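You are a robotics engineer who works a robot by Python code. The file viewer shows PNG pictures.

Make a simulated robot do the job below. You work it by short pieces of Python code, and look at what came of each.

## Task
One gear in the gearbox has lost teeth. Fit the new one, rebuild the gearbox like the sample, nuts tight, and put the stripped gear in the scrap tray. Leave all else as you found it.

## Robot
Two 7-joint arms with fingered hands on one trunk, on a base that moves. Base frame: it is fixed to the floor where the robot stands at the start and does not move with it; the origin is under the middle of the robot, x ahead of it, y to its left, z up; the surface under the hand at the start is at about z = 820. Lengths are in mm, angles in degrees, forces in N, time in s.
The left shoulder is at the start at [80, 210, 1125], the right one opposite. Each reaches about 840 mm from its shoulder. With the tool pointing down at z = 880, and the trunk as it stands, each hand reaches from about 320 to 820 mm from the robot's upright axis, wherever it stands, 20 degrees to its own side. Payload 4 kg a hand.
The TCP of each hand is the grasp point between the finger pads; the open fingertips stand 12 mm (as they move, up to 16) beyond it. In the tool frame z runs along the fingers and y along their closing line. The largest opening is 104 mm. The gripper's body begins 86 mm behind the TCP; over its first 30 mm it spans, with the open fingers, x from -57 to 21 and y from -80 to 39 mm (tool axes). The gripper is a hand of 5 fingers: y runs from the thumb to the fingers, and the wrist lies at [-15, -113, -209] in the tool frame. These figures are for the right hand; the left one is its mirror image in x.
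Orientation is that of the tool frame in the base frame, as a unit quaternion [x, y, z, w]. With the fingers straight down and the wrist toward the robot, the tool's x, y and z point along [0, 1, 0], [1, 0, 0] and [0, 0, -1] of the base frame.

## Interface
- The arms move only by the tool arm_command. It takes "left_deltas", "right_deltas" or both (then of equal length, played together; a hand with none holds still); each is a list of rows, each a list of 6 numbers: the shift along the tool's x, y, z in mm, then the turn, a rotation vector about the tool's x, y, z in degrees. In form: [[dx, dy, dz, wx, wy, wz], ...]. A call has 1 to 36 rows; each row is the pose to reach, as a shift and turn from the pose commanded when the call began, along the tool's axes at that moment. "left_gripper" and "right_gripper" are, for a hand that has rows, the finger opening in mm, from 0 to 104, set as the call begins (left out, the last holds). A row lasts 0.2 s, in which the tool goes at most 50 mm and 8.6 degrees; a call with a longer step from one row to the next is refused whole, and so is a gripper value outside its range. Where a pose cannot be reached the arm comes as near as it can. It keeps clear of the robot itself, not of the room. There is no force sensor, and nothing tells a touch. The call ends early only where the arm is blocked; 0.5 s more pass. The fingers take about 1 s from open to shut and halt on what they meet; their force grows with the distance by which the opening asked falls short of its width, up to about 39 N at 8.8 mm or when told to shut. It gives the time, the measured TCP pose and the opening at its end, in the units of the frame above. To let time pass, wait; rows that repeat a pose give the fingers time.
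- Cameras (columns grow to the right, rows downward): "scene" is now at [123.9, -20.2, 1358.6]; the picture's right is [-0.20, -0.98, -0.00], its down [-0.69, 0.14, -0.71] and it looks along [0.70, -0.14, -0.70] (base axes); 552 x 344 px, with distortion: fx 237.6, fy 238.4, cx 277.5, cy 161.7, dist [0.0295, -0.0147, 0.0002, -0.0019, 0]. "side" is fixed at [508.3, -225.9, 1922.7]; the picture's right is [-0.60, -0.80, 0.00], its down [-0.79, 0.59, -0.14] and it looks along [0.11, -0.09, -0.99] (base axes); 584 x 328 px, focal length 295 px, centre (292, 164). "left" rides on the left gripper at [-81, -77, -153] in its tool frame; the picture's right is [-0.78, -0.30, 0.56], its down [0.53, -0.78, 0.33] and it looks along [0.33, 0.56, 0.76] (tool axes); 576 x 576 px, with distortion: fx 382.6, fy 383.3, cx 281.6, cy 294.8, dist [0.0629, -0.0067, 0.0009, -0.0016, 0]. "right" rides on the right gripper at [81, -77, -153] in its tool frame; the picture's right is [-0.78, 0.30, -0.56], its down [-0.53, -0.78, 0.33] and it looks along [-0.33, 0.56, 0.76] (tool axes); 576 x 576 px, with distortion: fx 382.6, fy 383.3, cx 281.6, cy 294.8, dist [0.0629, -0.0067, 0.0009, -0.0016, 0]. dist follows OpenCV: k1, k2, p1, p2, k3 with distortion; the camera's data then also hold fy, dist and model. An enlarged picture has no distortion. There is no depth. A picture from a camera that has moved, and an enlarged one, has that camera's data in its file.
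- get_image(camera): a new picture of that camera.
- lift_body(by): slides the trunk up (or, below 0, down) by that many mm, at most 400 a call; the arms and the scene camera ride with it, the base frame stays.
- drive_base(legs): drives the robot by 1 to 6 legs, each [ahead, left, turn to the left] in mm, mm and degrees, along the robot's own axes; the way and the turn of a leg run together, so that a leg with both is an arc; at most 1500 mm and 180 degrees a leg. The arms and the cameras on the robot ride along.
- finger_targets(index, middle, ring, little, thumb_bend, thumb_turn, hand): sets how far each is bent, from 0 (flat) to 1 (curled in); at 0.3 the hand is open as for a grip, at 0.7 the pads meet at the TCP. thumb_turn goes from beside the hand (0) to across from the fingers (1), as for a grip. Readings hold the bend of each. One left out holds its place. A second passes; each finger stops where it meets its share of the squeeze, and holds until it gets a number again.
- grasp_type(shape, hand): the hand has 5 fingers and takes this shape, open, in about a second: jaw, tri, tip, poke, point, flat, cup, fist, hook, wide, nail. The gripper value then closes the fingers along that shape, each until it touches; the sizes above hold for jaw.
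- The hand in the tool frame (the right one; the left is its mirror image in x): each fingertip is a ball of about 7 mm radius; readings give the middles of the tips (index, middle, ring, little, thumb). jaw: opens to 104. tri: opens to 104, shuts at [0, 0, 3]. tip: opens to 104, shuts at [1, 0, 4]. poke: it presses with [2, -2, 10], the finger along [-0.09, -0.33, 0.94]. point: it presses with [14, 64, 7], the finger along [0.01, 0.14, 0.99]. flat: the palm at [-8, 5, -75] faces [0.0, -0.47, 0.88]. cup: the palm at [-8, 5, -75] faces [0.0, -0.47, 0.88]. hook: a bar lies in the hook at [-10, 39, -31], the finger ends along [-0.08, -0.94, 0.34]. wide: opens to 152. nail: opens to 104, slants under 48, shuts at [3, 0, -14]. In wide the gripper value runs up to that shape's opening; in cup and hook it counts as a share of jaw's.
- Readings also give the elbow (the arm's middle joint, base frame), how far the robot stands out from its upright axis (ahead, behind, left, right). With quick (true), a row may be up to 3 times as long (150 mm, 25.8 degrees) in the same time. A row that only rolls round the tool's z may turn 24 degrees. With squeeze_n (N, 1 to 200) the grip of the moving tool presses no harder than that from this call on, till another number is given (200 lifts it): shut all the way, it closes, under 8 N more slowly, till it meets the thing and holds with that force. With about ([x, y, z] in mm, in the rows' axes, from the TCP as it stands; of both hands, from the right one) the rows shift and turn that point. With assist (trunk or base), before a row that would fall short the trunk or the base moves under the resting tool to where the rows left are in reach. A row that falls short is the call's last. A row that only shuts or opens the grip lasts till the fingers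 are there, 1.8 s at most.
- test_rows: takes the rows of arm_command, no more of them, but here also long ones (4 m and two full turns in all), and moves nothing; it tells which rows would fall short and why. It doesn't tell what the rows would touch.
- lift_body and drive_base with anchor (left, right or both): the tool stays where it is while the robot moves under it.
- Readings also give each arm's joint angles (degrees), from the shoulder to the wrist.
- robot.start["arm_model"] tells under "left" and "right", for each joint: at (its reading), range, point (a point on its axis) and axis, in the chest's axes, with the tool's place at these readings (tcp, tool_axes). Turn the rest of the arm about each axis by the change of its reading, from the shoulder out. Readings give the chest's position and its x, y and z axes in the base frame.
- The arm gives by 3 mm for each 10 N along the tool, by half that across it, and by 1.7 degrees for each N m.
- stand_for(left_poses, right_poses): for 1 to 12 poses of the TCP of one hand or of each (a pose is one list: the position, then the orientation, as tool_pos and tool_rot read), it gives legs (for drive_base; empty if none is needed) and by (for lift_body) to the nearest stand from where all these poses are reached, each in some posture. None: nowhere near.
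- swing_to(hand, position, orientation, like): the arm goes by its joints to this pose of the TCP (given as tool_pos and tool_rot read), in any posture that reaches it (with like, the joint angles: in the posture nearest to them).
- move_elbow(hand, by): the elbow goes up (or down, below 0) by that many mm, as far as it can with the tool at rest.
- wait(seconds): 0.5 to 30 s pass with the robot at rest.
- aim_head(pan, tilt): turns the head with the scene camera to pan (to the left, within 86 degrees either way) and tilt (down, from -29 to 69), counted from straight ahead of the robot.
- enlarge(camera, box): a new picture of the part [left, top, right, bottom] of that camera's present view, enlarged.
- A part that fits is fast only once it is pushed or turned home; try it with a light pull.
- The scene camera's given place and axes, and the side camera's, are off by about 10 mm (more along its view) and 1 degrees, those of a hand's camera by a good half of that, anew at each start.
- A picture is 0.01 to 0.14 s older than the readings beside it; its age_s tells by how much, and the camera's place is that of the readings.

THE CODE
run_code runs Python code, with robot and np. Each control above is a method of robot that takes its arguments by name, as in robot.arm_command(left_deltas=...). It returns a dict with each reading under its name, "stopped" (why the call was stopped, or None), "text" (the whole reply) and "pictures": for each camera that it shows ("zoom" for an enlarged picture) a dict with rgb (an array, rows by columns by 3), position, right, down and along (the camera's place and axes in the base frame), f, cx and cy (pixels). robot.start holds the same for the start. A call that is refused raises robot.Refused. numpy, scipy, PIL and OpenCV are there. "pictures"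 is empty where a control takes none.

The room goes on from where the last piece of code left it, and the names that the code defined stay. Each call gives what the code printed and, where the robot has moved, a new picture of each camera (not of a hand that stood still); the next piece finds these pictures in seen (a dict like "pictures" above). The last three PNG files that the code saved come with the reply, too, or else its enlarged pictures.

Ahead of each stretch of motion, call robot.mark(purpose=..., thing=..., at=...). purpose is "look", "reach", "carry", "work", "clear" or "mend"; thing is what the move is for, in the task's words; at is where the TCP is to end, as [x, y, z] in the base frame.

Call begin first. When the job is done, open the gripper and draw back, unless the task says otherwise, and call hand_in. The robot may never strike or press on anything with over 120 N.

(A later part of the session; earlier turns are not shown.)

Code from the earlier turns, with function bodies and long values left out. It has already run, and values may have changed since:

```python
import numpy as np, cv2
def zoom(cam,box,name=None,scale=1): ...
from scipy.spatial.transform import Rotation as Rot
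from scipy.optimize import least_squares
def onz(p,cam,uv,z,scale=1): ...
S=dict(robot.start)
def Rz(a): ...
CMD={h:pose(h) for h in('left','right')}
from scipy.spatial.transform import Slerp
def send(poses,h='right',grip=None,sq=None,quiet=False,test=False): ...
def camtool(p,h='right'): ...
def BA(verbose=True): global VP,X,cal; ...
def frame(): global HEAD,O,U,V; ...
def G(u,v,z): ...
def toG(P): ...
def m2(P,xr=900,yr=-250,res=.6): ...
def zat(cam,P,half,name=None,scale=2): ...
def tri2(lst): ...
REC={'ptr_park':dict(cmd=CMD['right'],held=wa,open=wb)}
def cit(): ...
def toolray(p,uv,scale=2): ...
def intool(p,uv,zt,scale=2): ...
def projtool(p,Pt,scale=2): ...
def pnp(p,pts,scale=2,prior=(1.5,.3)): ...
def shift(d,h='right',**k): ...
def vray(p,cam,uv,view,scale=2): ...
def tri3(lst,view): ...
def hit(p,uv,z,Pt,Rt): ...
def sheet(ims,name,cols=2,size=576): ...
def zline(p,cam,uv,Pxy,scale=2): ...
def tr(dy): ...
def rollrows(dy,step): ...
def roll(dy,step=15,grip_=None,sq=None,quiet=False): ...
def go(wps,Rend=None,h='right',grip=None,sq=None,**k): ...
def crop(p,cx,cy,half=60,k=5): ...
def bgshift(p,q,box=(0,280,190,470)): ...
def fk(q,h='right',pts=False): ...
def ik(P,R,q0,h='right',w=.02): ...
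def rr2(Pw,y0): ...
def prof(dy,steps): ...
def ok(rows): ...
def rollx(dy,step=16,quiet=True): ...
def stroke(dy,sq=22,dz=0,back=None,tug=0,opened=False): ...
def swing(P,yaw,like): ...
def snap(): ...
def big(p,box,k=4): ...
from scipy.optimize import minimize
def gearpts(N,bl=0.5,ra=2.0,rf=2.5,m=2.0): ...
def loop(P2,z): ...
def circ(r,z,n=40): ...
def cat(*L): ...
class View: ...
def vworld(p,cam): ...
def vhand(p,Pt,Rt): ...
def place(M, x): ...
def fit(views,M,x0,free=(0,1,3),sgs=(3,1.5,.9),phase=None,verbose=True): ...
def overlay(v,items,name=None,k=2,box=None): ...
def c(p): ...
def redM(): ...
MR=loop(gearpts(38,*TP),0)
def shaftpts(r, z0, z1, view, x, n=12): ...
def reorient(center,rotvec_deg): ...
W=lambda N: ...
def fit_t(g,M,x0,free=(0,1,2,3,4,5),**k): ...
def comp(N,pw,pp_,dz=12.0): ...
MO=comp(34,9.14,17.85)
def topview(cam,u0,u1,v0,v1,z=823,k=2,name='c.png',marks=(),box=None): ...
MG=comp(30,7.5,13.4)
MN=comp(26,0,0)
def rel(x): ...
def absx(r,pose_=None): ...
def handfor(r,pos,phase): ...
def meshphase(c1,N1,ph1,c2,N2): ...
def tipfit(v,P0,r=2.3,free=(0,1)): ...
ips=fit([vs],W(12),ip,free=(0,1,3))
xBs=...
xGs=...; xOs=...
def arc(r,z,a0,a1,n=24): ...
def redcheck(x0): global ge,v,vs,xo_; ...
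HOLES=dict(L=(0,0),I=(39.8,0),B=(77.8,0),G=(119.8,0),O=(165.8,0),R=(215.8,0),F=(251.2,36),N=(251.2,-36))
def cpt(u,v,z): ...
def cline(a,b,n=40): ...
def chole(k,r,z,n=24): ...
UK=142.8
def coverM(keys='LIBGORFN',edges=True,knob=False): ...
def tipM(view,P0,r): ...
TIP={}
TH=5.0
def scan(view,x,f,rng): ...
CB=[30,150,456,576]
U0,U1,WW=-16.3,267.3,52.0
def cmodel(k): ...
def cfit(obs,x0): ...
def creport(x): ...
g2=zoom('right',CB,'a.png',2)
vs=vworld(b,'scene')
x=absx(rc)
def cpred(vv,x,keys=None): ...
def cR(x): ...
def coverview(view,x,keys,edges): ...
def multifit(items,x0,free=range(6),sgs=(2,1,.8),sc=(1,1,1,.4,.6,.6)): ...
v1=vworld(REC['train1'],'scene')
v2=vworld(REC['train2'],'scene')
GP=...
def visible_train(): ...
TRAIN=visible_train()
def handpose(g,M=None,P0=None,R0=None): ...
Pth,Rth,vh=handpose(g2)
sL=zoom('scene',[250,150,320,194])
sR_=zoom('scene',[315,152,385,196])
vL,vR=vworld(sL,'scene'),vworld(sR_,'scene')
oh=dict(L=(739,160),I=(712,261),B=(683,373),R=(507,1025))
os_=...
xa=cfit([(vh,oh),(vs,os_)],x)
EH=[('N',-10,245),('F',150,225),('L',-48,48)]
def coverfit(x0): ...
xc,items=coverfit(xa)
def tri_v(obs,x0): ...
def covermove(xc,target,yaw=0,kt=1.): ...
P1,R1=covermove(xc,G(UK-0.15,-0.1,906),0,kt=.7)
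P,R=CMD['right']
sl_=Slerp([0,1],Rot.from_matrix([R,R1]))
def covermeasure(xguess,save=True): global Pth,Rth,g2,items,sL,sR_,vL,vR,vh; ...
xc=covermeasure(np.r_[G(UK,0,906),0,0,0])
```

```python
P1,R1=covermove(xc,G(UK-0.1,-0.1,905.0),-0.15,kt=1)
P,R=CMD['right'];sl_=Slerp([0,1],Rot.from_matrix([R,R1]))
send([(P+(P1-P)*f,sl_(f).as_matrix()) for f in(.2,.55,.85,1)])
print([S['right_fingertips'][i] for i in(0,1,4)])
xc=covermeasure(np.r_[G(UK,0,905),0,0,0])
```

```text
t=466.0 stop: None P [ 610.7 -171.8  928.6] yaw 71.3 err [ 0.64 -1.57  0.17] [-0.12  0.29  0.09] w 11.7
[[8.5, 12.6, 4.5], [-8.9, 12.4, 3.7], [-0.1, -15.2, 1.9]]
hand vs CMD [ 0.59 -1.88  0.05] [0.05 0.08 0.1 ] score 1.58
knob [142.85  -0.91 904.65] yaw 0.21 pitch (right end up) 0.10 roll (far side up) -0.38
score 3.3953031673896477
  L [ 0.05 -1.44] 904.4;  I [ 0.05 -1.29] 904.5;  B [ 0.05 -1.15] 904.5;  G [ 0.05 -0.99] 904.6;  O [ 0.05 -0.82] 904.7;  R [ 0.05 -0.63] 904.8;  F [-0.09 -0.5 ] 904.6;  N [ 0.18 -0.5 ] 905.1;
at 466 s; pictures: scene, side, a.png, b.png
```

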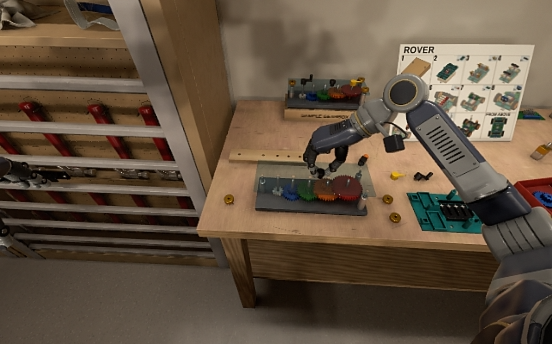

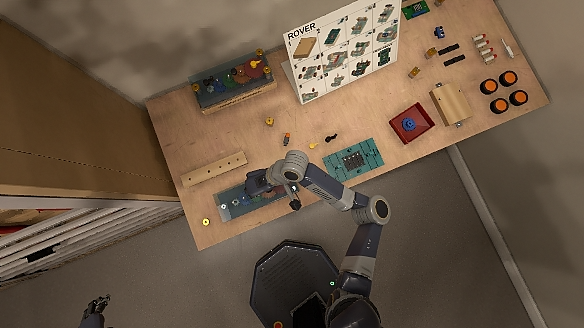

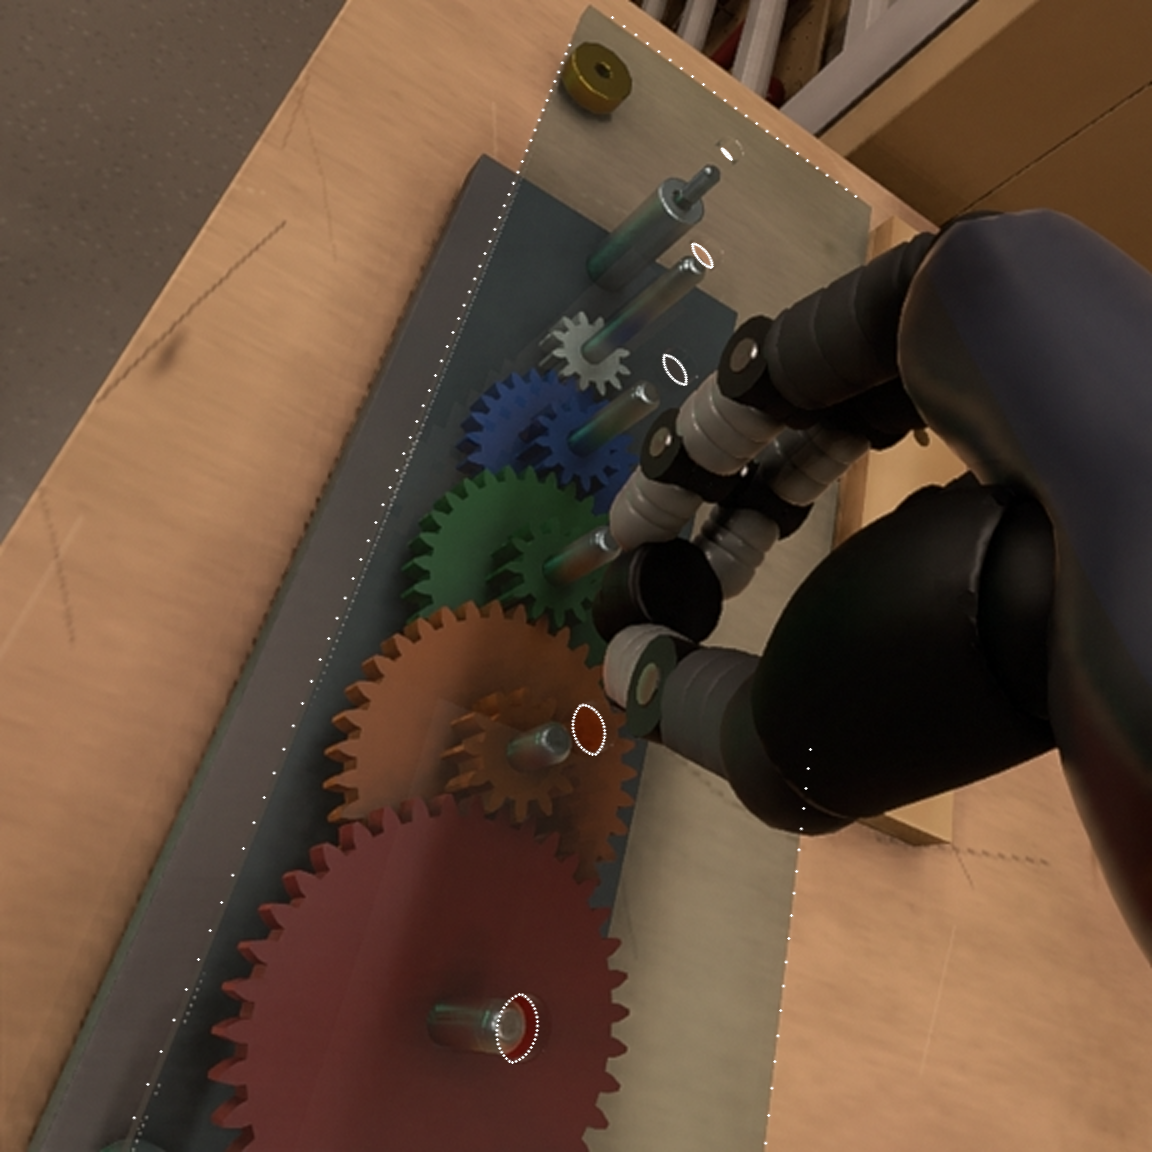

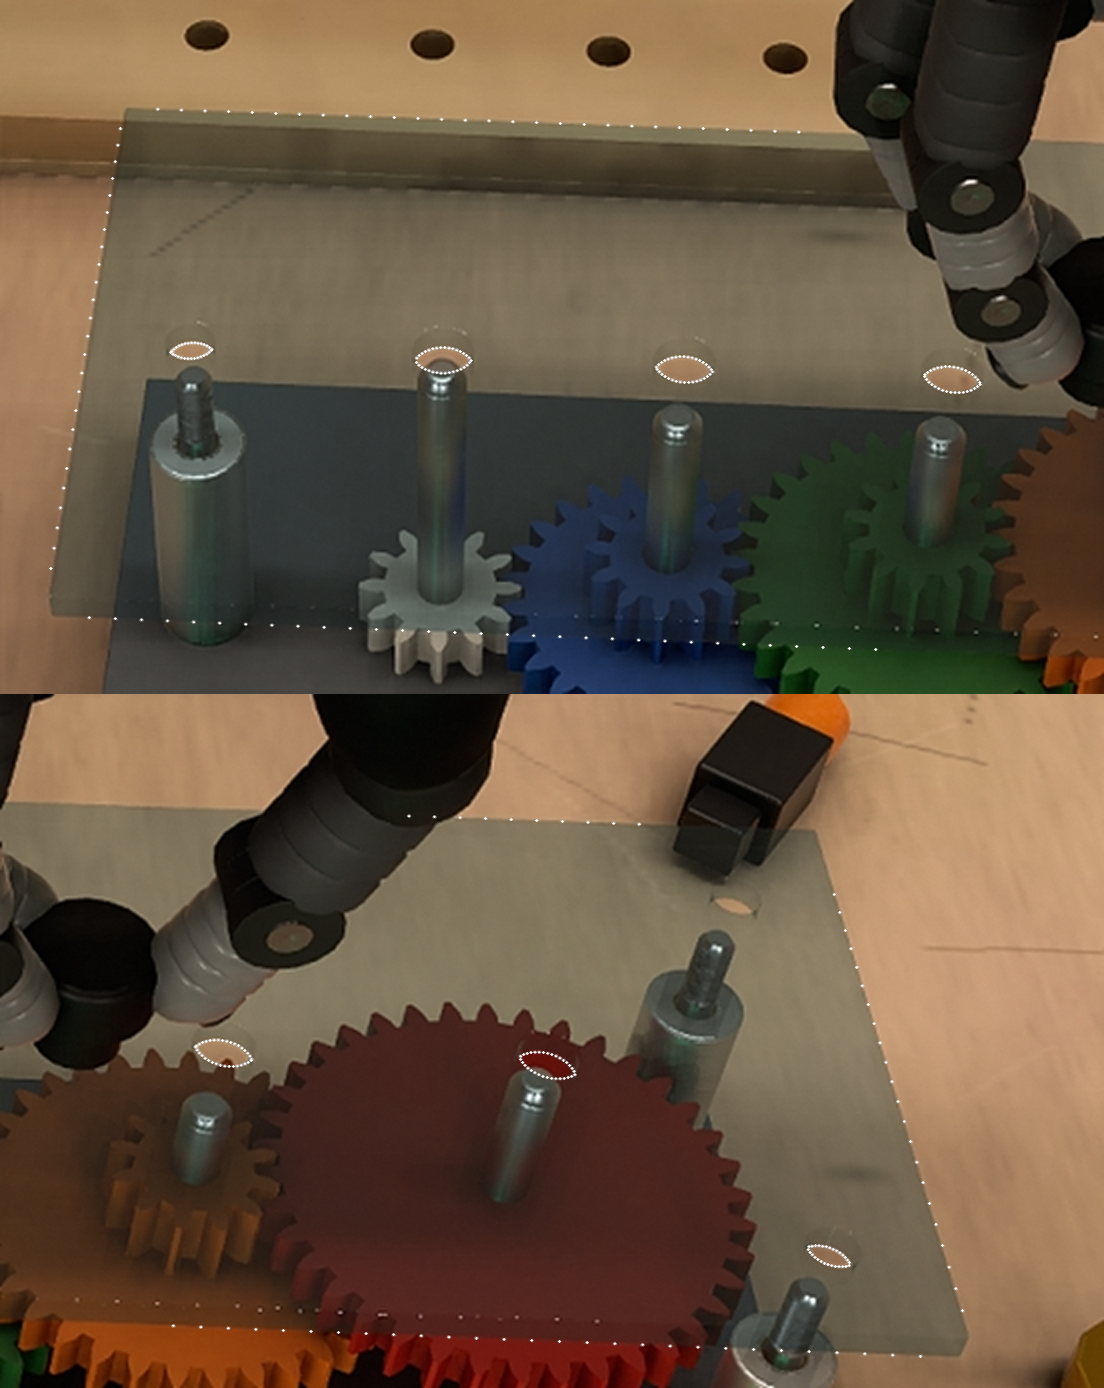

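```python
def coverstep(xc,z,du=-0.1,dv=-0.1,yaw=-0.05,kt=.6,fr=(.15,.45,.8,1)):
    P1,R1=covermove(xc,G(UK+du,dv,z),yaw,kt=kt)
    P,R=CMD['right'];sl_=Slerp([0,1],Rot.from_matrix([R,R1]))
    send([(P+(P1-P)*[min(1,f*3),min(1,f*3),f],sl_(min(1,f*3)).as_matrix()) for f in fr])
    return covermeasure(np.r_[G(UK,0,z),0,0,0])
def good(x,z): return abs(x[2]-z)<1 and np.abs(x[4:]).max()<.8 and abs(x[3])<.45 and np.abs(toG(x[:3])[:2]-[UK,0]).max()<1.1
xc=coverstep(xc,900.6)
if good(xc,900.6): xc=coverstep(xc,895.8)
```

```text
t=467.1 stop: None P [ 613.1 -171.2  924.1] yaw 70.9 err [ 2.32 -0.92 -0.28] [-0.17  0.2  -0.1 ] w 12.2
hand vs CMD [ 1.19 -2.1  -0.53] [-0.01 -0.02 -0.04] score 1.53
knob [142.91   0.81 899.93] yaw -0.80 pitch (right end up) -0.10 roll (far side up) 0.04
score 3.3465669295614098
  L [0.12 2.8 ] 900.2;  I [0.12 2.25] 900.1;  B [0.11 1.72] 900.0;  G [0.11 1.14] 900.0;  O [0.11 0.49] 899.9;  R [ 0.1 -0.2] 899.8;  F [ 0.6 -0.7] 899.8;  N [-0.4  -0.69] 899.7;
at 467 s; pictures: scene, right, side, a.png, b.png
```

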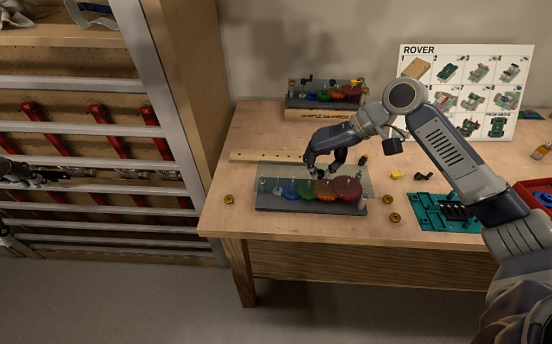

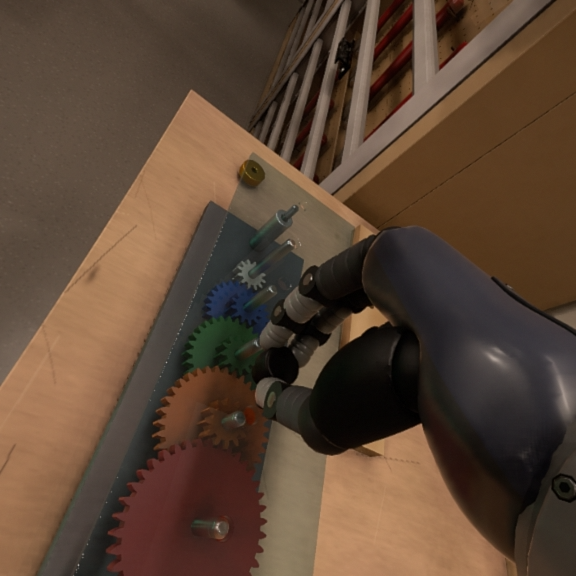

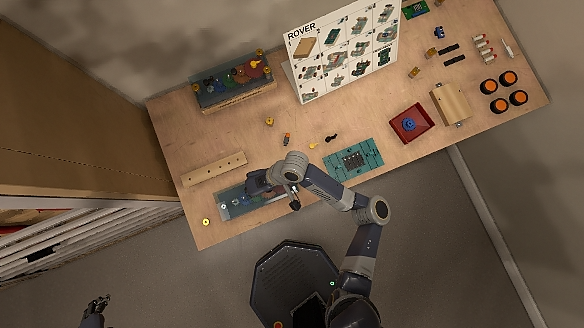

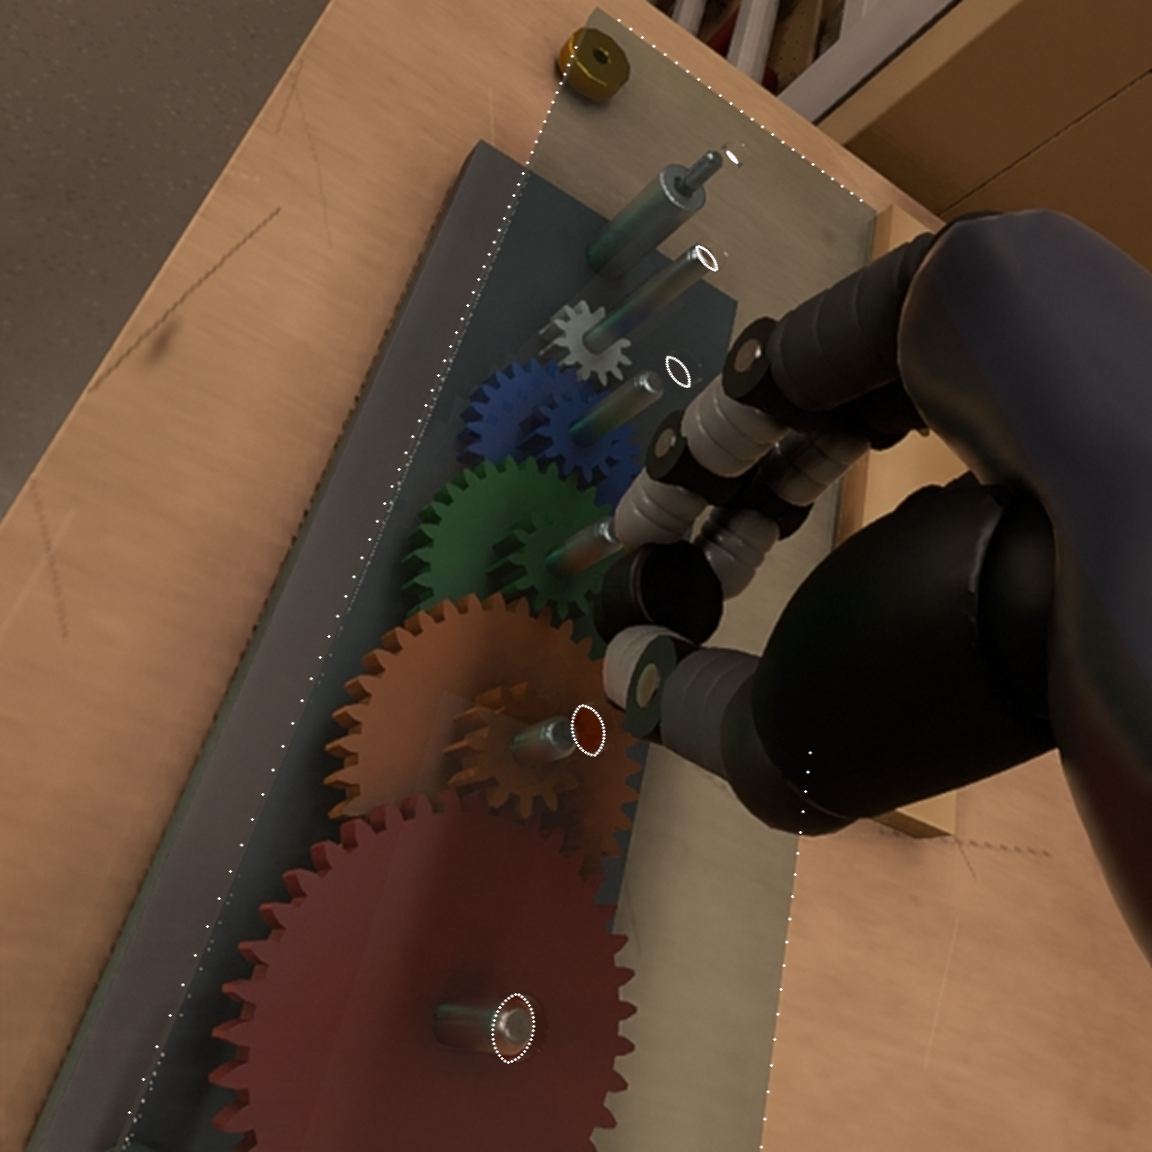

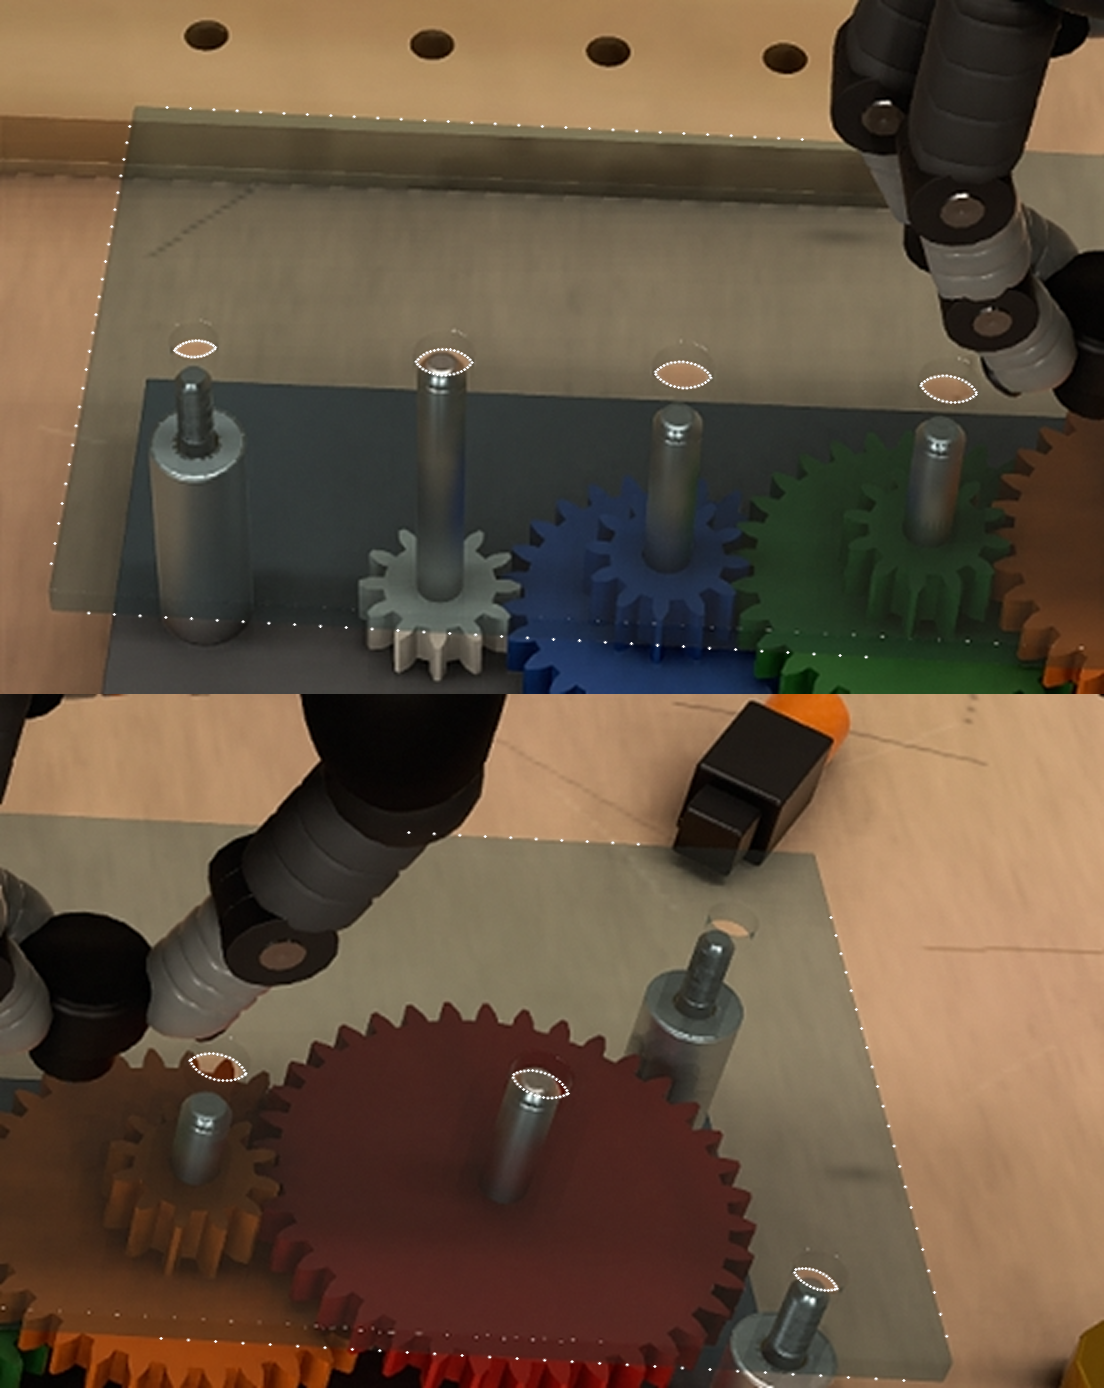

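```python
xc=coverstep(xc,900.1,yaw=-0.1,dv=0.0,fr=(.12,.3,1))
print(good(xc,900.1))
```

```text
t=467.9 stop: None P [ 612.5 -170.5  924.2] yaw 71.9 err [ 2.43 -0.64 -0.35] [0.1  0.09 0.23] w 12.3
hand vs CMD [ 1.08 -1.32  0.44] [0.15 0.06 0.13] score 1.54
knob [141.99  -0.03 900.68] yaw -0.32 pitch (right end up) -0.34 roll (far side up) 0.28
score 3.3958719308163623
  L [-0.81  0.77] 901.5;  I [-0.81  0.55] 901.3;  B [-0.81  0.33] 901.1;  G [-0.81  0.1 ] 900.8;  O [-0.81 -0.16] 900.5;  R [-0.81 -0.44] 900.2;  F [-0.61 -0.64] 900.2;  N [-1.02 -0.63] 899.9;
True
at 468 s; pictures: scene, side, a.png, b.png
```

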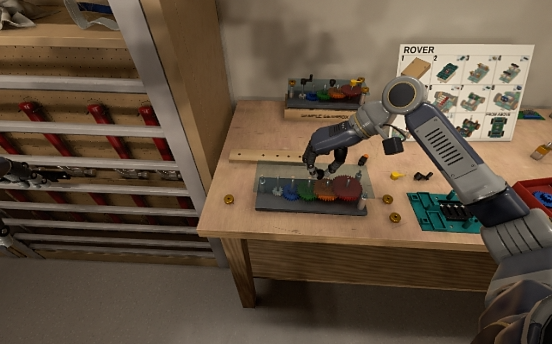

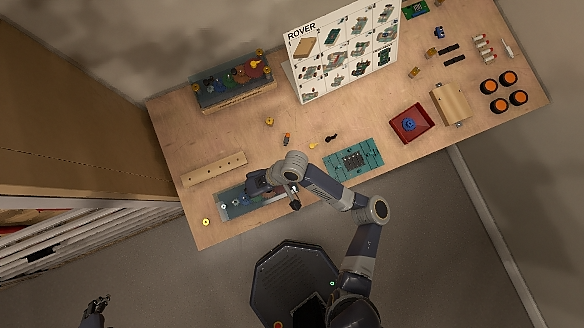

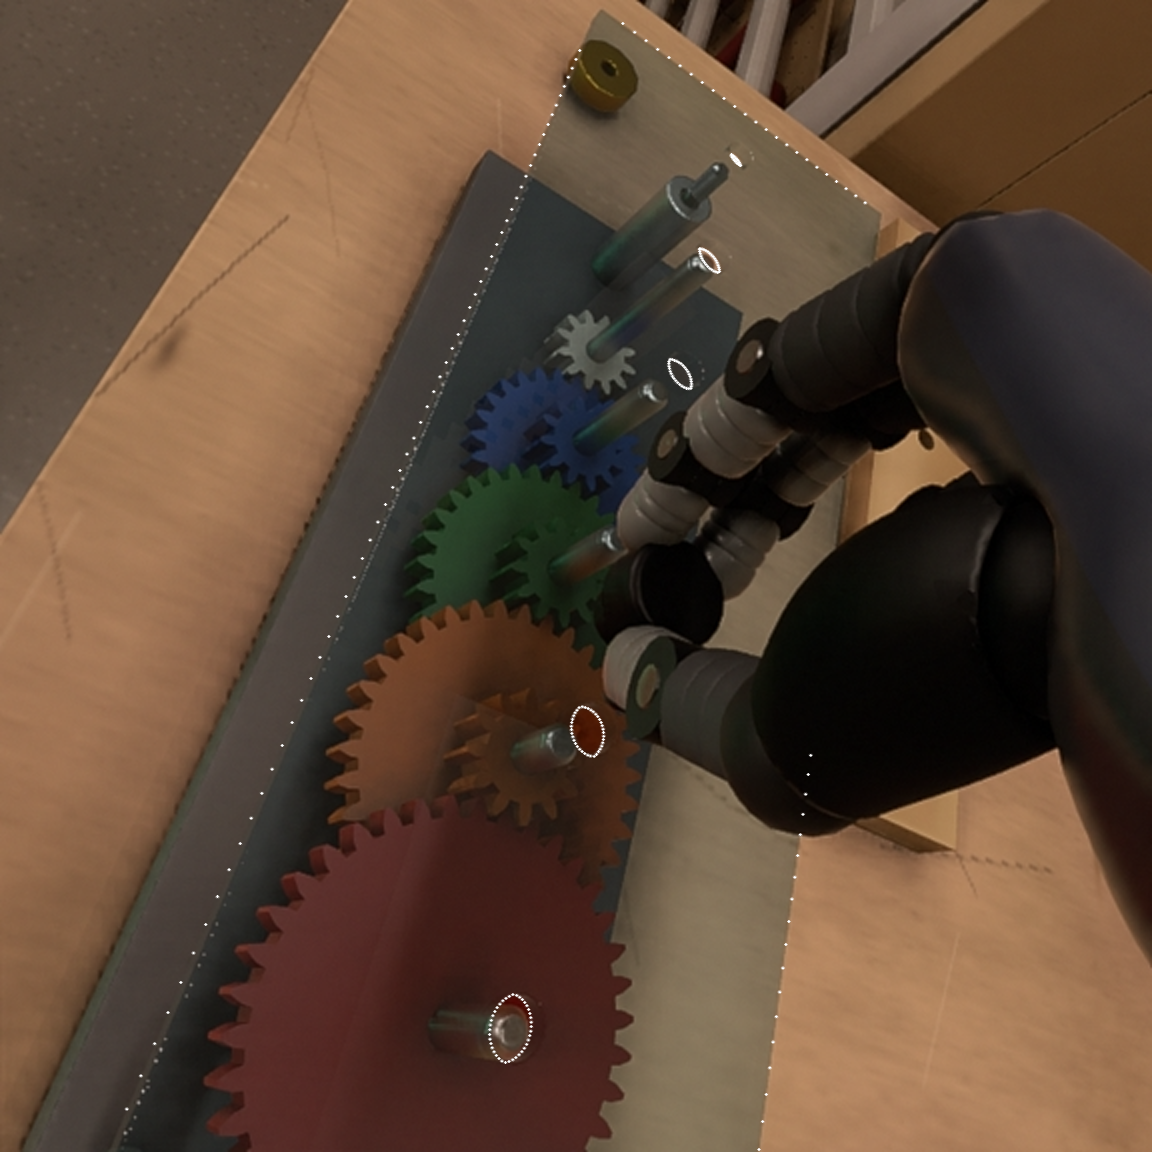

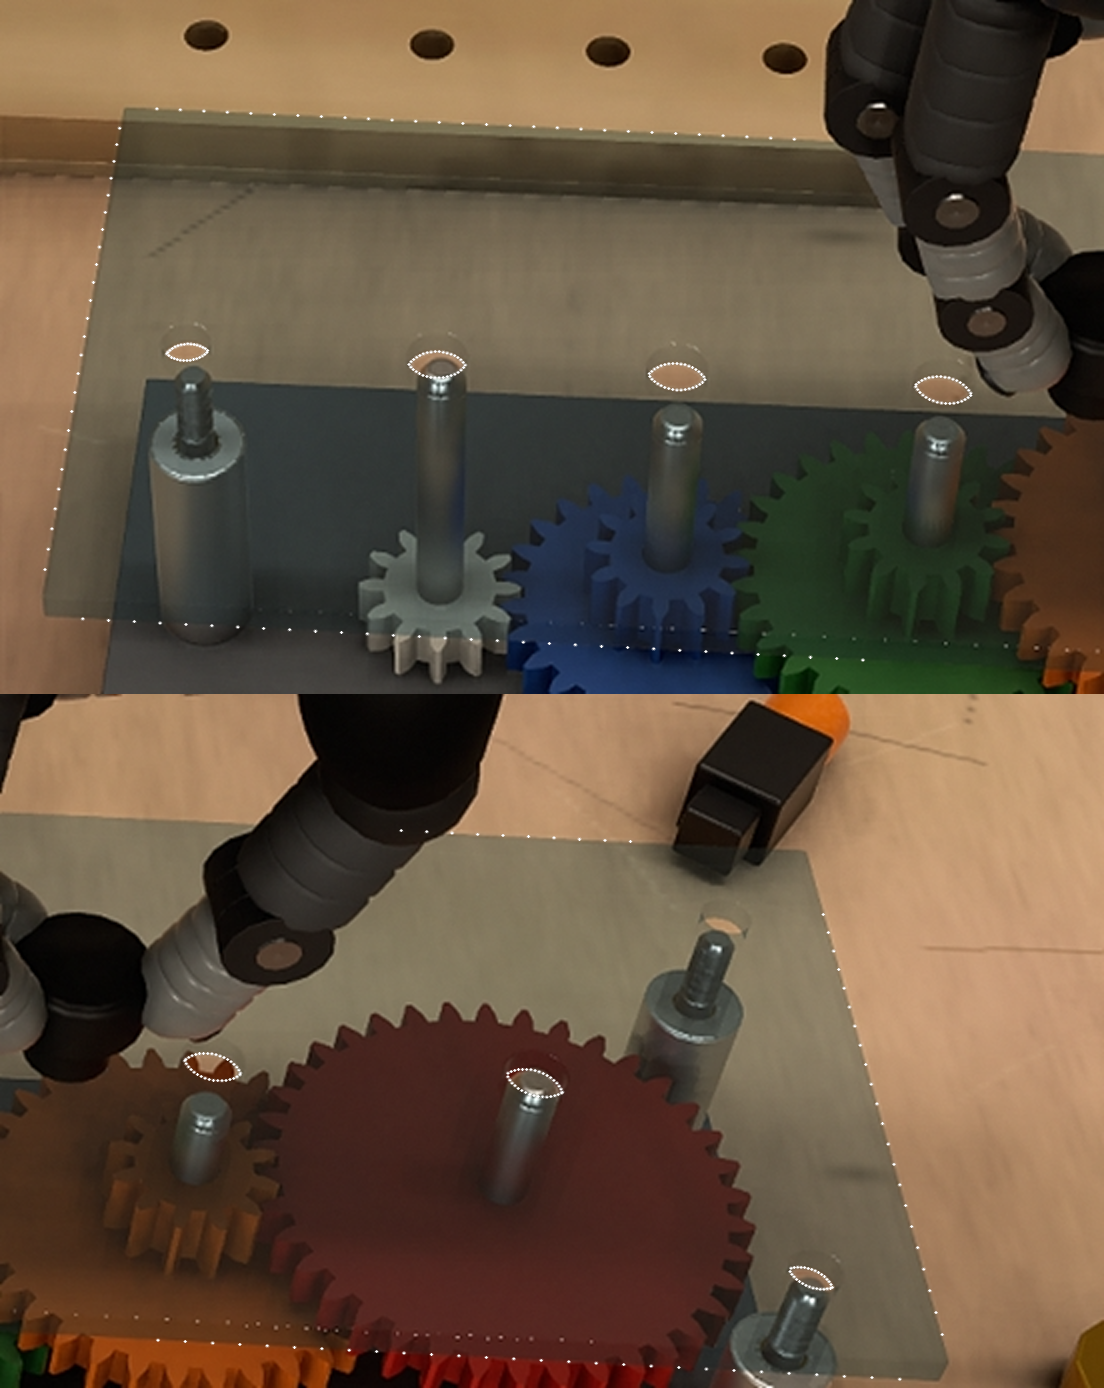

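```python
xc=coverstep(xc,895.8,du=-0.25,yaw=-0.12,kt=.5)
if good(xc,895.8):
    xc=coverstep(xc,890.5,du=-0.2,yaw=0,kt=.5)
```

```text
t=469.2 stop: None P [ 611.9 -170.6  919.4] yaw 71.8 err [ 1.96 -0.26 -0.27] [ 0.02  0.07 -0.08] w 12.3
hand vs CMD [ 1.29 -1.44  0.36] [ 0.24 -0.13 -0.12] score 1.52
knob [142.68   0.19 896.03] yaw -0.22 pitch (right end up) -0.30 roll (far side up) 0.22
score 2.988485492392345
  L [-0.12  0.75] 896.8;  I [-0.12  0.6 ] 896.6;  B [-0.12  0.45] 896.4;  G [-0.12  0.28] 896.2;  O [-0.12  0.1 ] 895.9;  R [-0.12 -0.09] 895.6;  F [ 0.02 -0.23] 895.6;  N [-0.27 -0.23] 895.3;
t=470.3 stop: None P [ 612.1 -172.   915.5] yaw 72.3 err [ 2.36 -1.86  1.35] [ 0.12 -0.2   0.16] w 12.3
hand vs CMD [ 0.73 -1.84  0.88] [ 0.29 -0.11  0.14] score 1.50
knob [143.     0.12 890.77] yaw 0.20 pitch (right end up) -0.14 roll (far side up) 0.19
score 2.9445410490433885
  L [ 0.2  -0.38] 891.1;  I [ 0.2  -0.24] 891.0;  B [ 0.2  -0.11] 890.9;  G [0.2  0.04] 890.8;  O [0.2 0.2] 890.7;  R [0.19 0.37] 890.6;  F [0.07 0.5 ] 890.6;  N [0.32 0.5 ] 890.4;
at 470 s; pictures: scene, right, side, a.png, b.png
```

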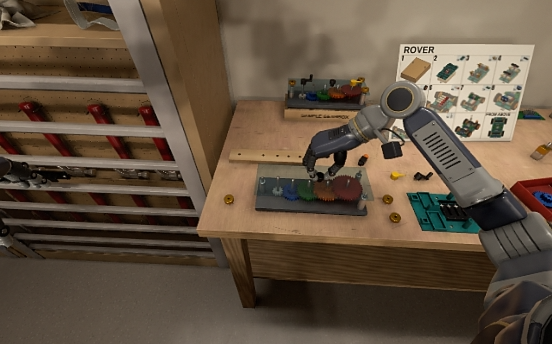

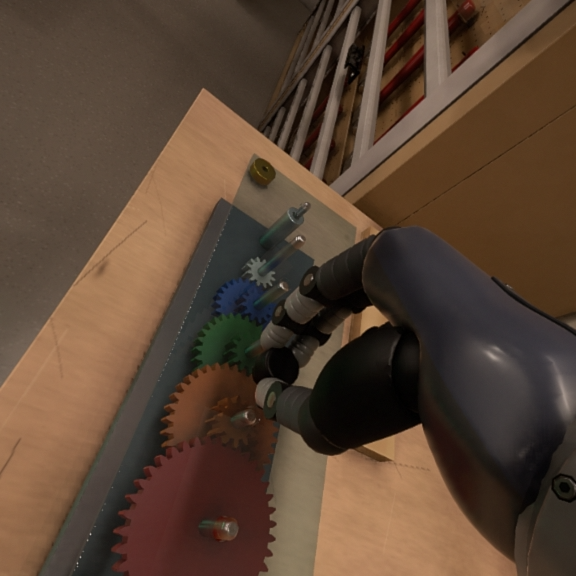

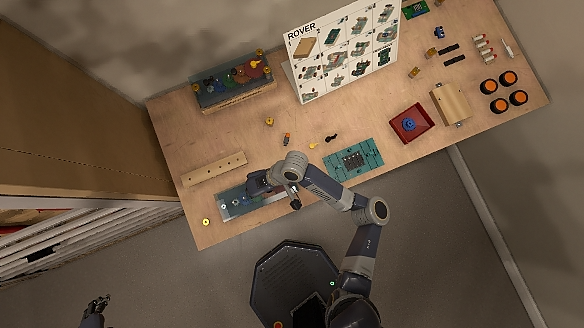

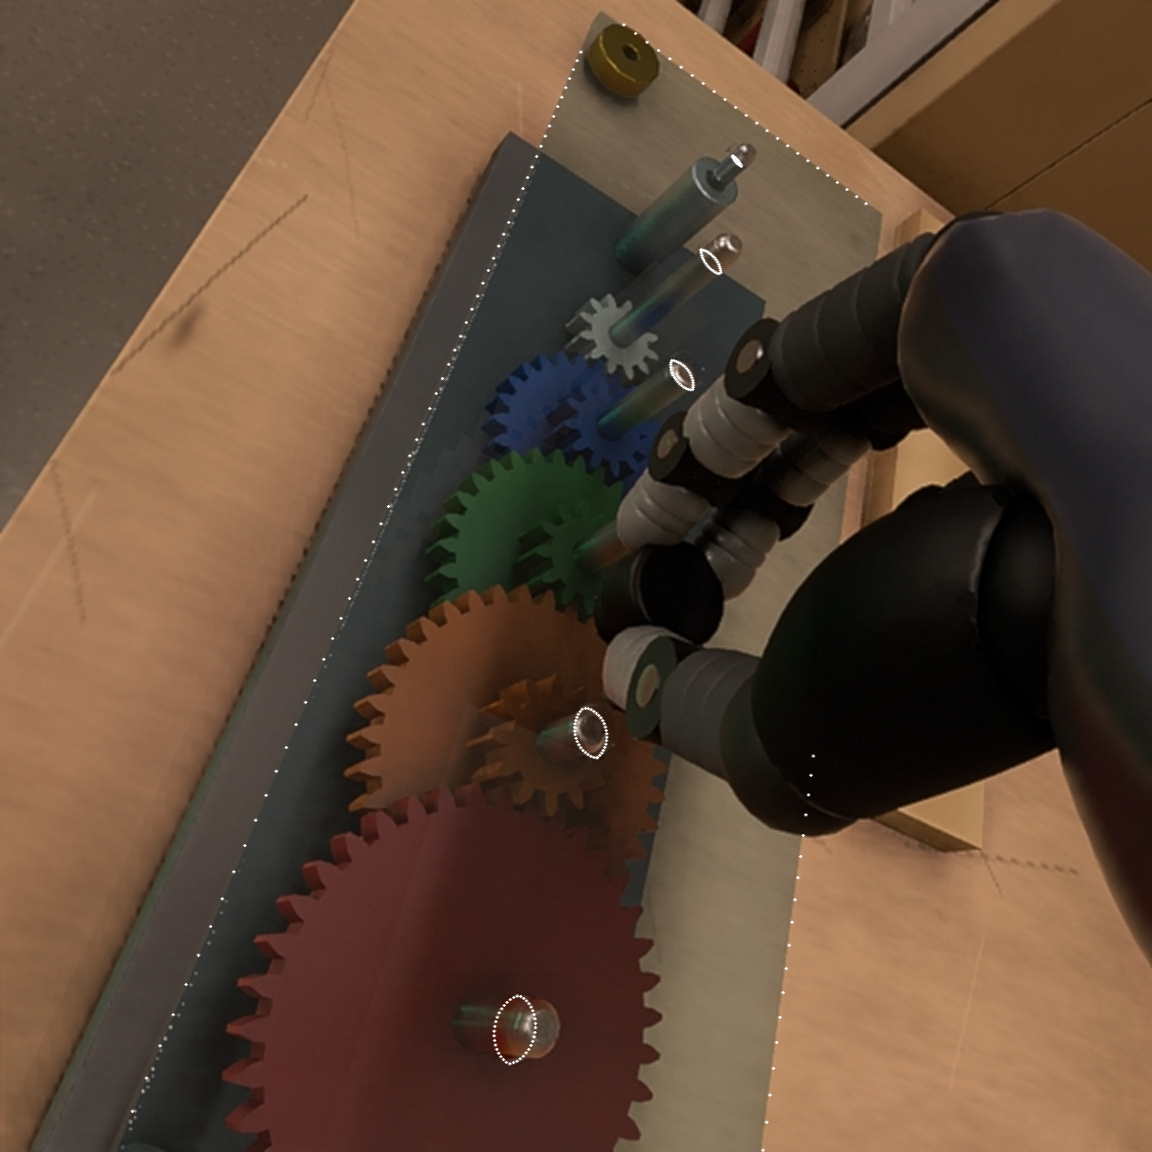

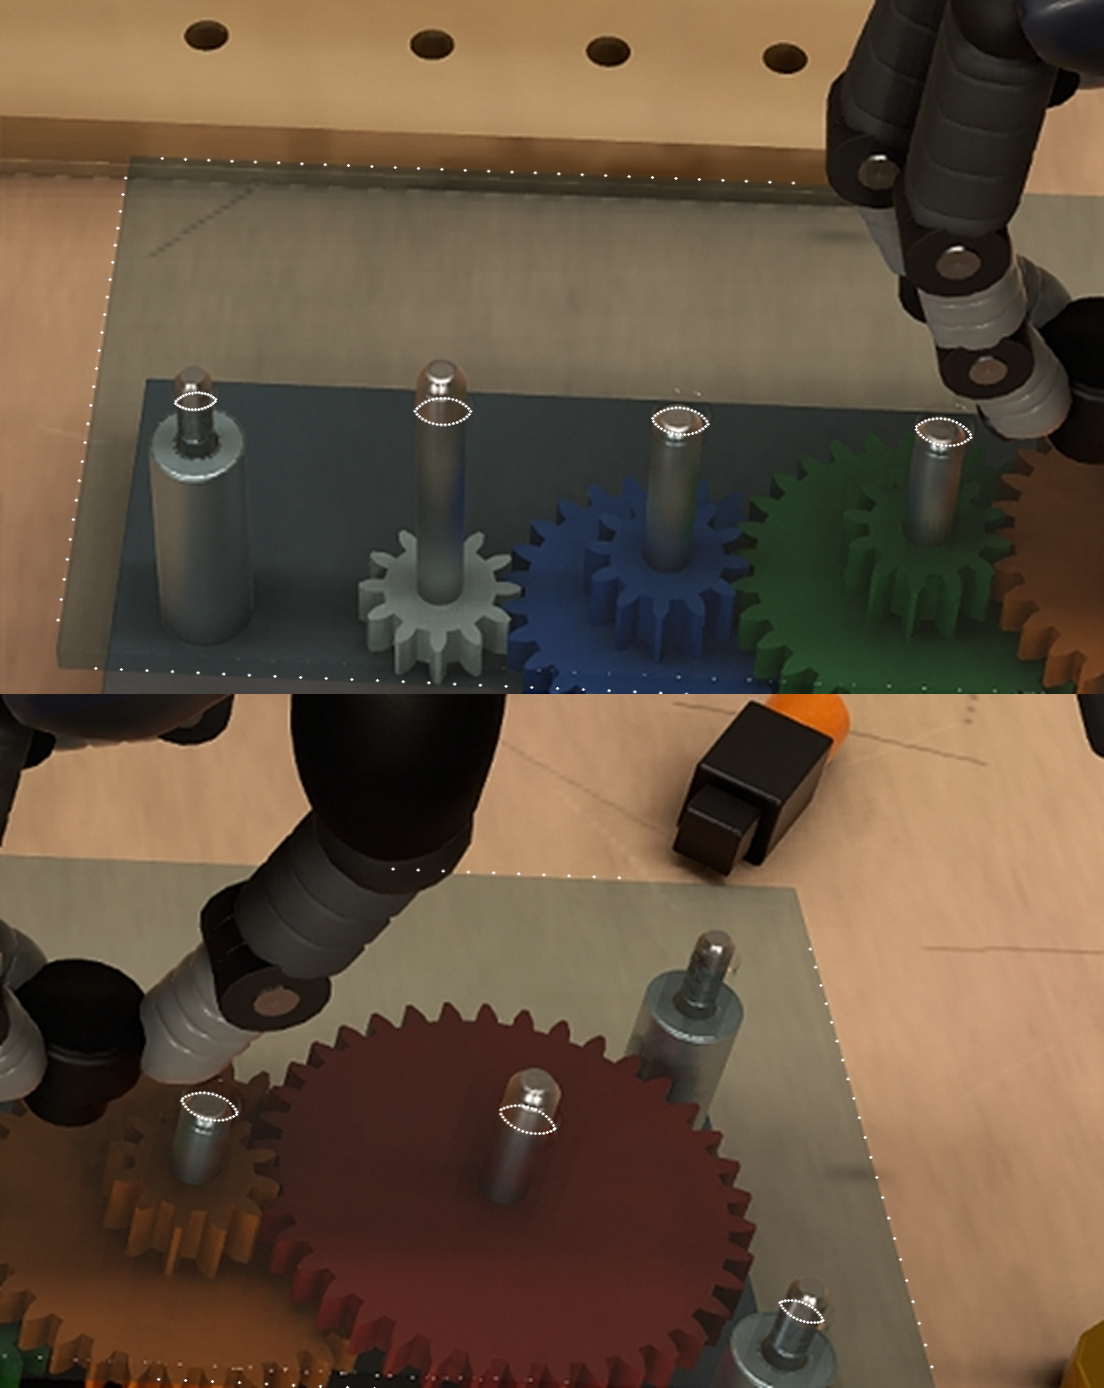

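```python
xc=coverstep(xc,882.9,du=0,dv=0,yaw=0.05,kt=.5,fr=(.2,.55,.85,1))
print({k:(REC[k][0] if isinstance(REC[k],tuple) else REC[k]) for k in REC if k.startswith('nut') and k.endswith('park')})
print([k for k in REC])
```

```text
t=471.3 stop: None P [ 611.2 -170.   909.9] yaw 71.7 err [ 1.48 -0.1   3.62] [ 0.29 -0.2  -0.27] w 12.5
hand vs CMD [ 1.19 -1.3   3.28] [ 0.38 -0.2  -0.21] score 1.53
knob [142.65   0.02 885.52] yaw 0.05 pitch (right end up) -0.26 roll (far side up) -0.16
score 2.584370315717198
  L [-0.15 -0.1 ] 886.2;  I [-0.15 -0.07] 886.0;  B [-0.15 -0.03] 885.8;  G [-0.15  0.  ] 885.6;  O [-0.15  0.04] 885.4;  R [-0.15  0.08] 885.2;  F [-0.18  0.11] 884.9;  N [-0.12  0.11] 885.1;
{'nutL_park': {'cmd': (array([644.77,  60.8 , 836.7 ]), array([[-0.5 ,  0.87,  0.  ],
       [ 0.87,  0.5 , -0.  ],
       [-0.  ,  0.  , -1.  ]])), 'open': {'position': array([538.1,  93.4, 988.1]), 'right': array([ 0.64, -0.52,  0.56]), 'down': array([-0.4 , -0.85, -0.33]), 'along': array([ 0.65, -0.01, -0.76]), 'f': 1578.1, 'cx': 335.3, 'cy': 21.9, 'age_s': 0.035, 'rgb': array([[[159, 115,  82],
        [159, 115,  82],
        [159, 115,  82],
        ...,
        [ 91,  82,  73],
        [ 91,  83,  74],
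        [ 93,  85,  75]],

       [[159, 115,  83],
        [160, 116,  83],
        [159, 116,  83],
        ...,
        [ 89,  81,  71],
        [ 90,  83,  73],
        [ 91,  83,  73]],

       [[158, 115,  82],
        [161, 117,  84],
        [159, 116,  83],
        ...,
        [ 88,  81,  70],
        [ 89,  82,  71],
        [ 90,  81,  71]],

       ...,

       [[131,  94,  65],
        [132,  94,  65],
        [135,  97,  67],
        ...,
        [ 13,  14,   8],
        [ 13,  14,   8],
        [ 12,  12,   6]],

       [[131,  93,  65],
        [133,  94,  65],
        [135,  96,  67],
        ...,
        [ 12,  14,   7],
        [ 13,  14,   8],
        [ 12,  13,   6]],

       [[133,  94,  66],
        [133,  93,  65],
        [135,  95,  67],
        ...,
        [ 12,  14,   7],
        [ 12,  14,   7],
        [ 13,  15,   7]]], shape=(576, 576, 3), dtype=uint8)}, 'meas': (array([646.8,  59.3, 835.5]), array([[-0.5 ,  0.87,  0.  ],
       [ 0.87,  0.5 , -0.  ],
       [-0.  , -0.  , -1.  ]]))}, 'nutF_park': {'cmd': (array([ 564.37, -357.28,  836.2 ]), array([[-0.17,  0.98,  0.  ],
       [ 0.98,  0.17,  0.  ],
       [ 0.  ,  0.  , -1.  ]])), 'open': {'position': array([ 475. , -291.3,  989. ]), 'right': array([ 0.43, -0.71,  0.56]), 'down': array([-0.67, -0.66, -0.33]), 'along': array([ 0.61, -0.23, -0.76]), 'f': 1578.1, 'cx': 335.3, 'cy': 21.9, 'age_s': 0.04, 'rgb': array([[[146, 107,  74],
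        [145, 106,  72],
        [142, 104,  70],
        ...,
        [ 58,  51,  44],
        [ 61,  55,  48],
        [ 61,  54,  48]],

       [[147, 108,  75],
        [144, 105,  72],
        [142, 103,  70],
        ...,
        [ 60,  53,  46],
        [ 62,  56,  49],
        [ 64,  56,  50]],

       [[143, 104,  72],
        [143, 103,  71],
        [141, 102,  69],
        ...,
        [ 60,  53,  45],
        [ 64,  58,  50],
        [ 63,  56,  49]],

       ...,

       [[156, 112,  81],
        [158, 114,  83],
        [157, 113,  82],
        ...,
        [  8,   5,   3],
        [  9,   6,   4],
        [  9,   7,   5]],

       [[158, 114,  82],
        [160, 115,  84],
        [158, 114,  83],
        ...,
        [ 11,   7,   6],
        [ 10,   7,   6],
        [  9,   6,   5]],

       [[159, 115,  83],
        [160, 115,  84],
        [158, 113,  83],
        ...,
        [  9,   5,   4],
        [  8,   5,   4],
        [  8,   5,   5]]], shape=(576, 576, 3), dtype=uint8)}, 'meas': (array([ 565.2, -358.3,  835.9]), array([[-0.18,  0.98,  0.  ],
       [ 0.98,  0.18,  0.  ],
       [-0.  ,  0.  , -1.  ]]))}, 'nutN_park': {'cmd': (array([ 510.33, -346.64,  836.  ]), array([[-0.34,  0.94,  0.  ],
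       [ 0.94,  0.34,  0.  ],
       [ 0.  ,  0.  , -1.  ]])), 'open': {'position': array([ 409.8, -296.9,  989.8]), 'right': array([ 0.54, -0.63,  0.56]), 'down': array([-0.55, -0.77, -0.33]), 'along': array([ 0.64, -0.12, -0.76]), 'f': 1578.1, 'cx': 335.3, 'cy': 21.9, 'age_s': 0.045, 'rgb': array([[[165, 121,  86],
        [166, 122,  87],
        [166, 121,  87],
        ...,
        [ 94,  85,  75],
        [ 97,  88,  78],
        [101,  92,  81]],

       [[166, 120,  87],
        [166, 121,  87],
        [165, 120,  86],
        ...,
        [ 94,  84,  75],
        [ 99,  89,  79],
        [102,  92,  82]],

       [[167, 122,  90],
        [168, 122,  89],
        [165, 120,  87],
        ...,
        [ 96,  86,  76],
        [ 97,  87,  77],
        [103,  92,  83]],

       ...,

       [[133,  94,  67],
        [135,  96,  69],
        [135,  96,  69],
        ...,
        [ 11,   9,   6],
        [ 12,  10,   7],
        [ 12,  10,   7]],

       [[136,  97,  70],
        [135,  96,  69],
        [135,  96,  69],
        ...,
        [ 10,   9,   6],
        [ 12,  10,   7],
        [ 12,  10,   7]],

       [[137,  98,  71],
        [134,  95,  69],
        [136,  96,  69],
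        ...,
        [ 11,   9,   6],
        [ 11,  10,   6],
        [ 12,  10,   6]]], shape=(576, 576, 3), dtype=uint8)}, 'meas': (array([ 511.6, -346.9,  837.3]), array([[-0.34,  0.94, -0.  ],
       [ 0.94,  0.34,  0.  ],
       [ 0.  ,  0.  , -1.  ]]))}}
['ptr_park', 'crank_grip', 'crank_park', 'newgear', 'nutL0', 'nutL_held', 'nutL_park', 'nutF_park', 'nutN_park', 'cover_in_place', 'cover_grip', 'cover_park', 'phase0', 'red_pick', 'red_park', 'phase1', 'or_pick', 'or_park', 'gr_pick', 'gr_park', 'bl_pick', 'bare', 'bare1', 'bare2', 'ng_scene', 'crank_v', 'blue_set', 'green_set', 'orange_set', 'red_set', 'train', 'train1', 'train2']
at 471 s; pictures: scene, right, side, a.png, b.png
```

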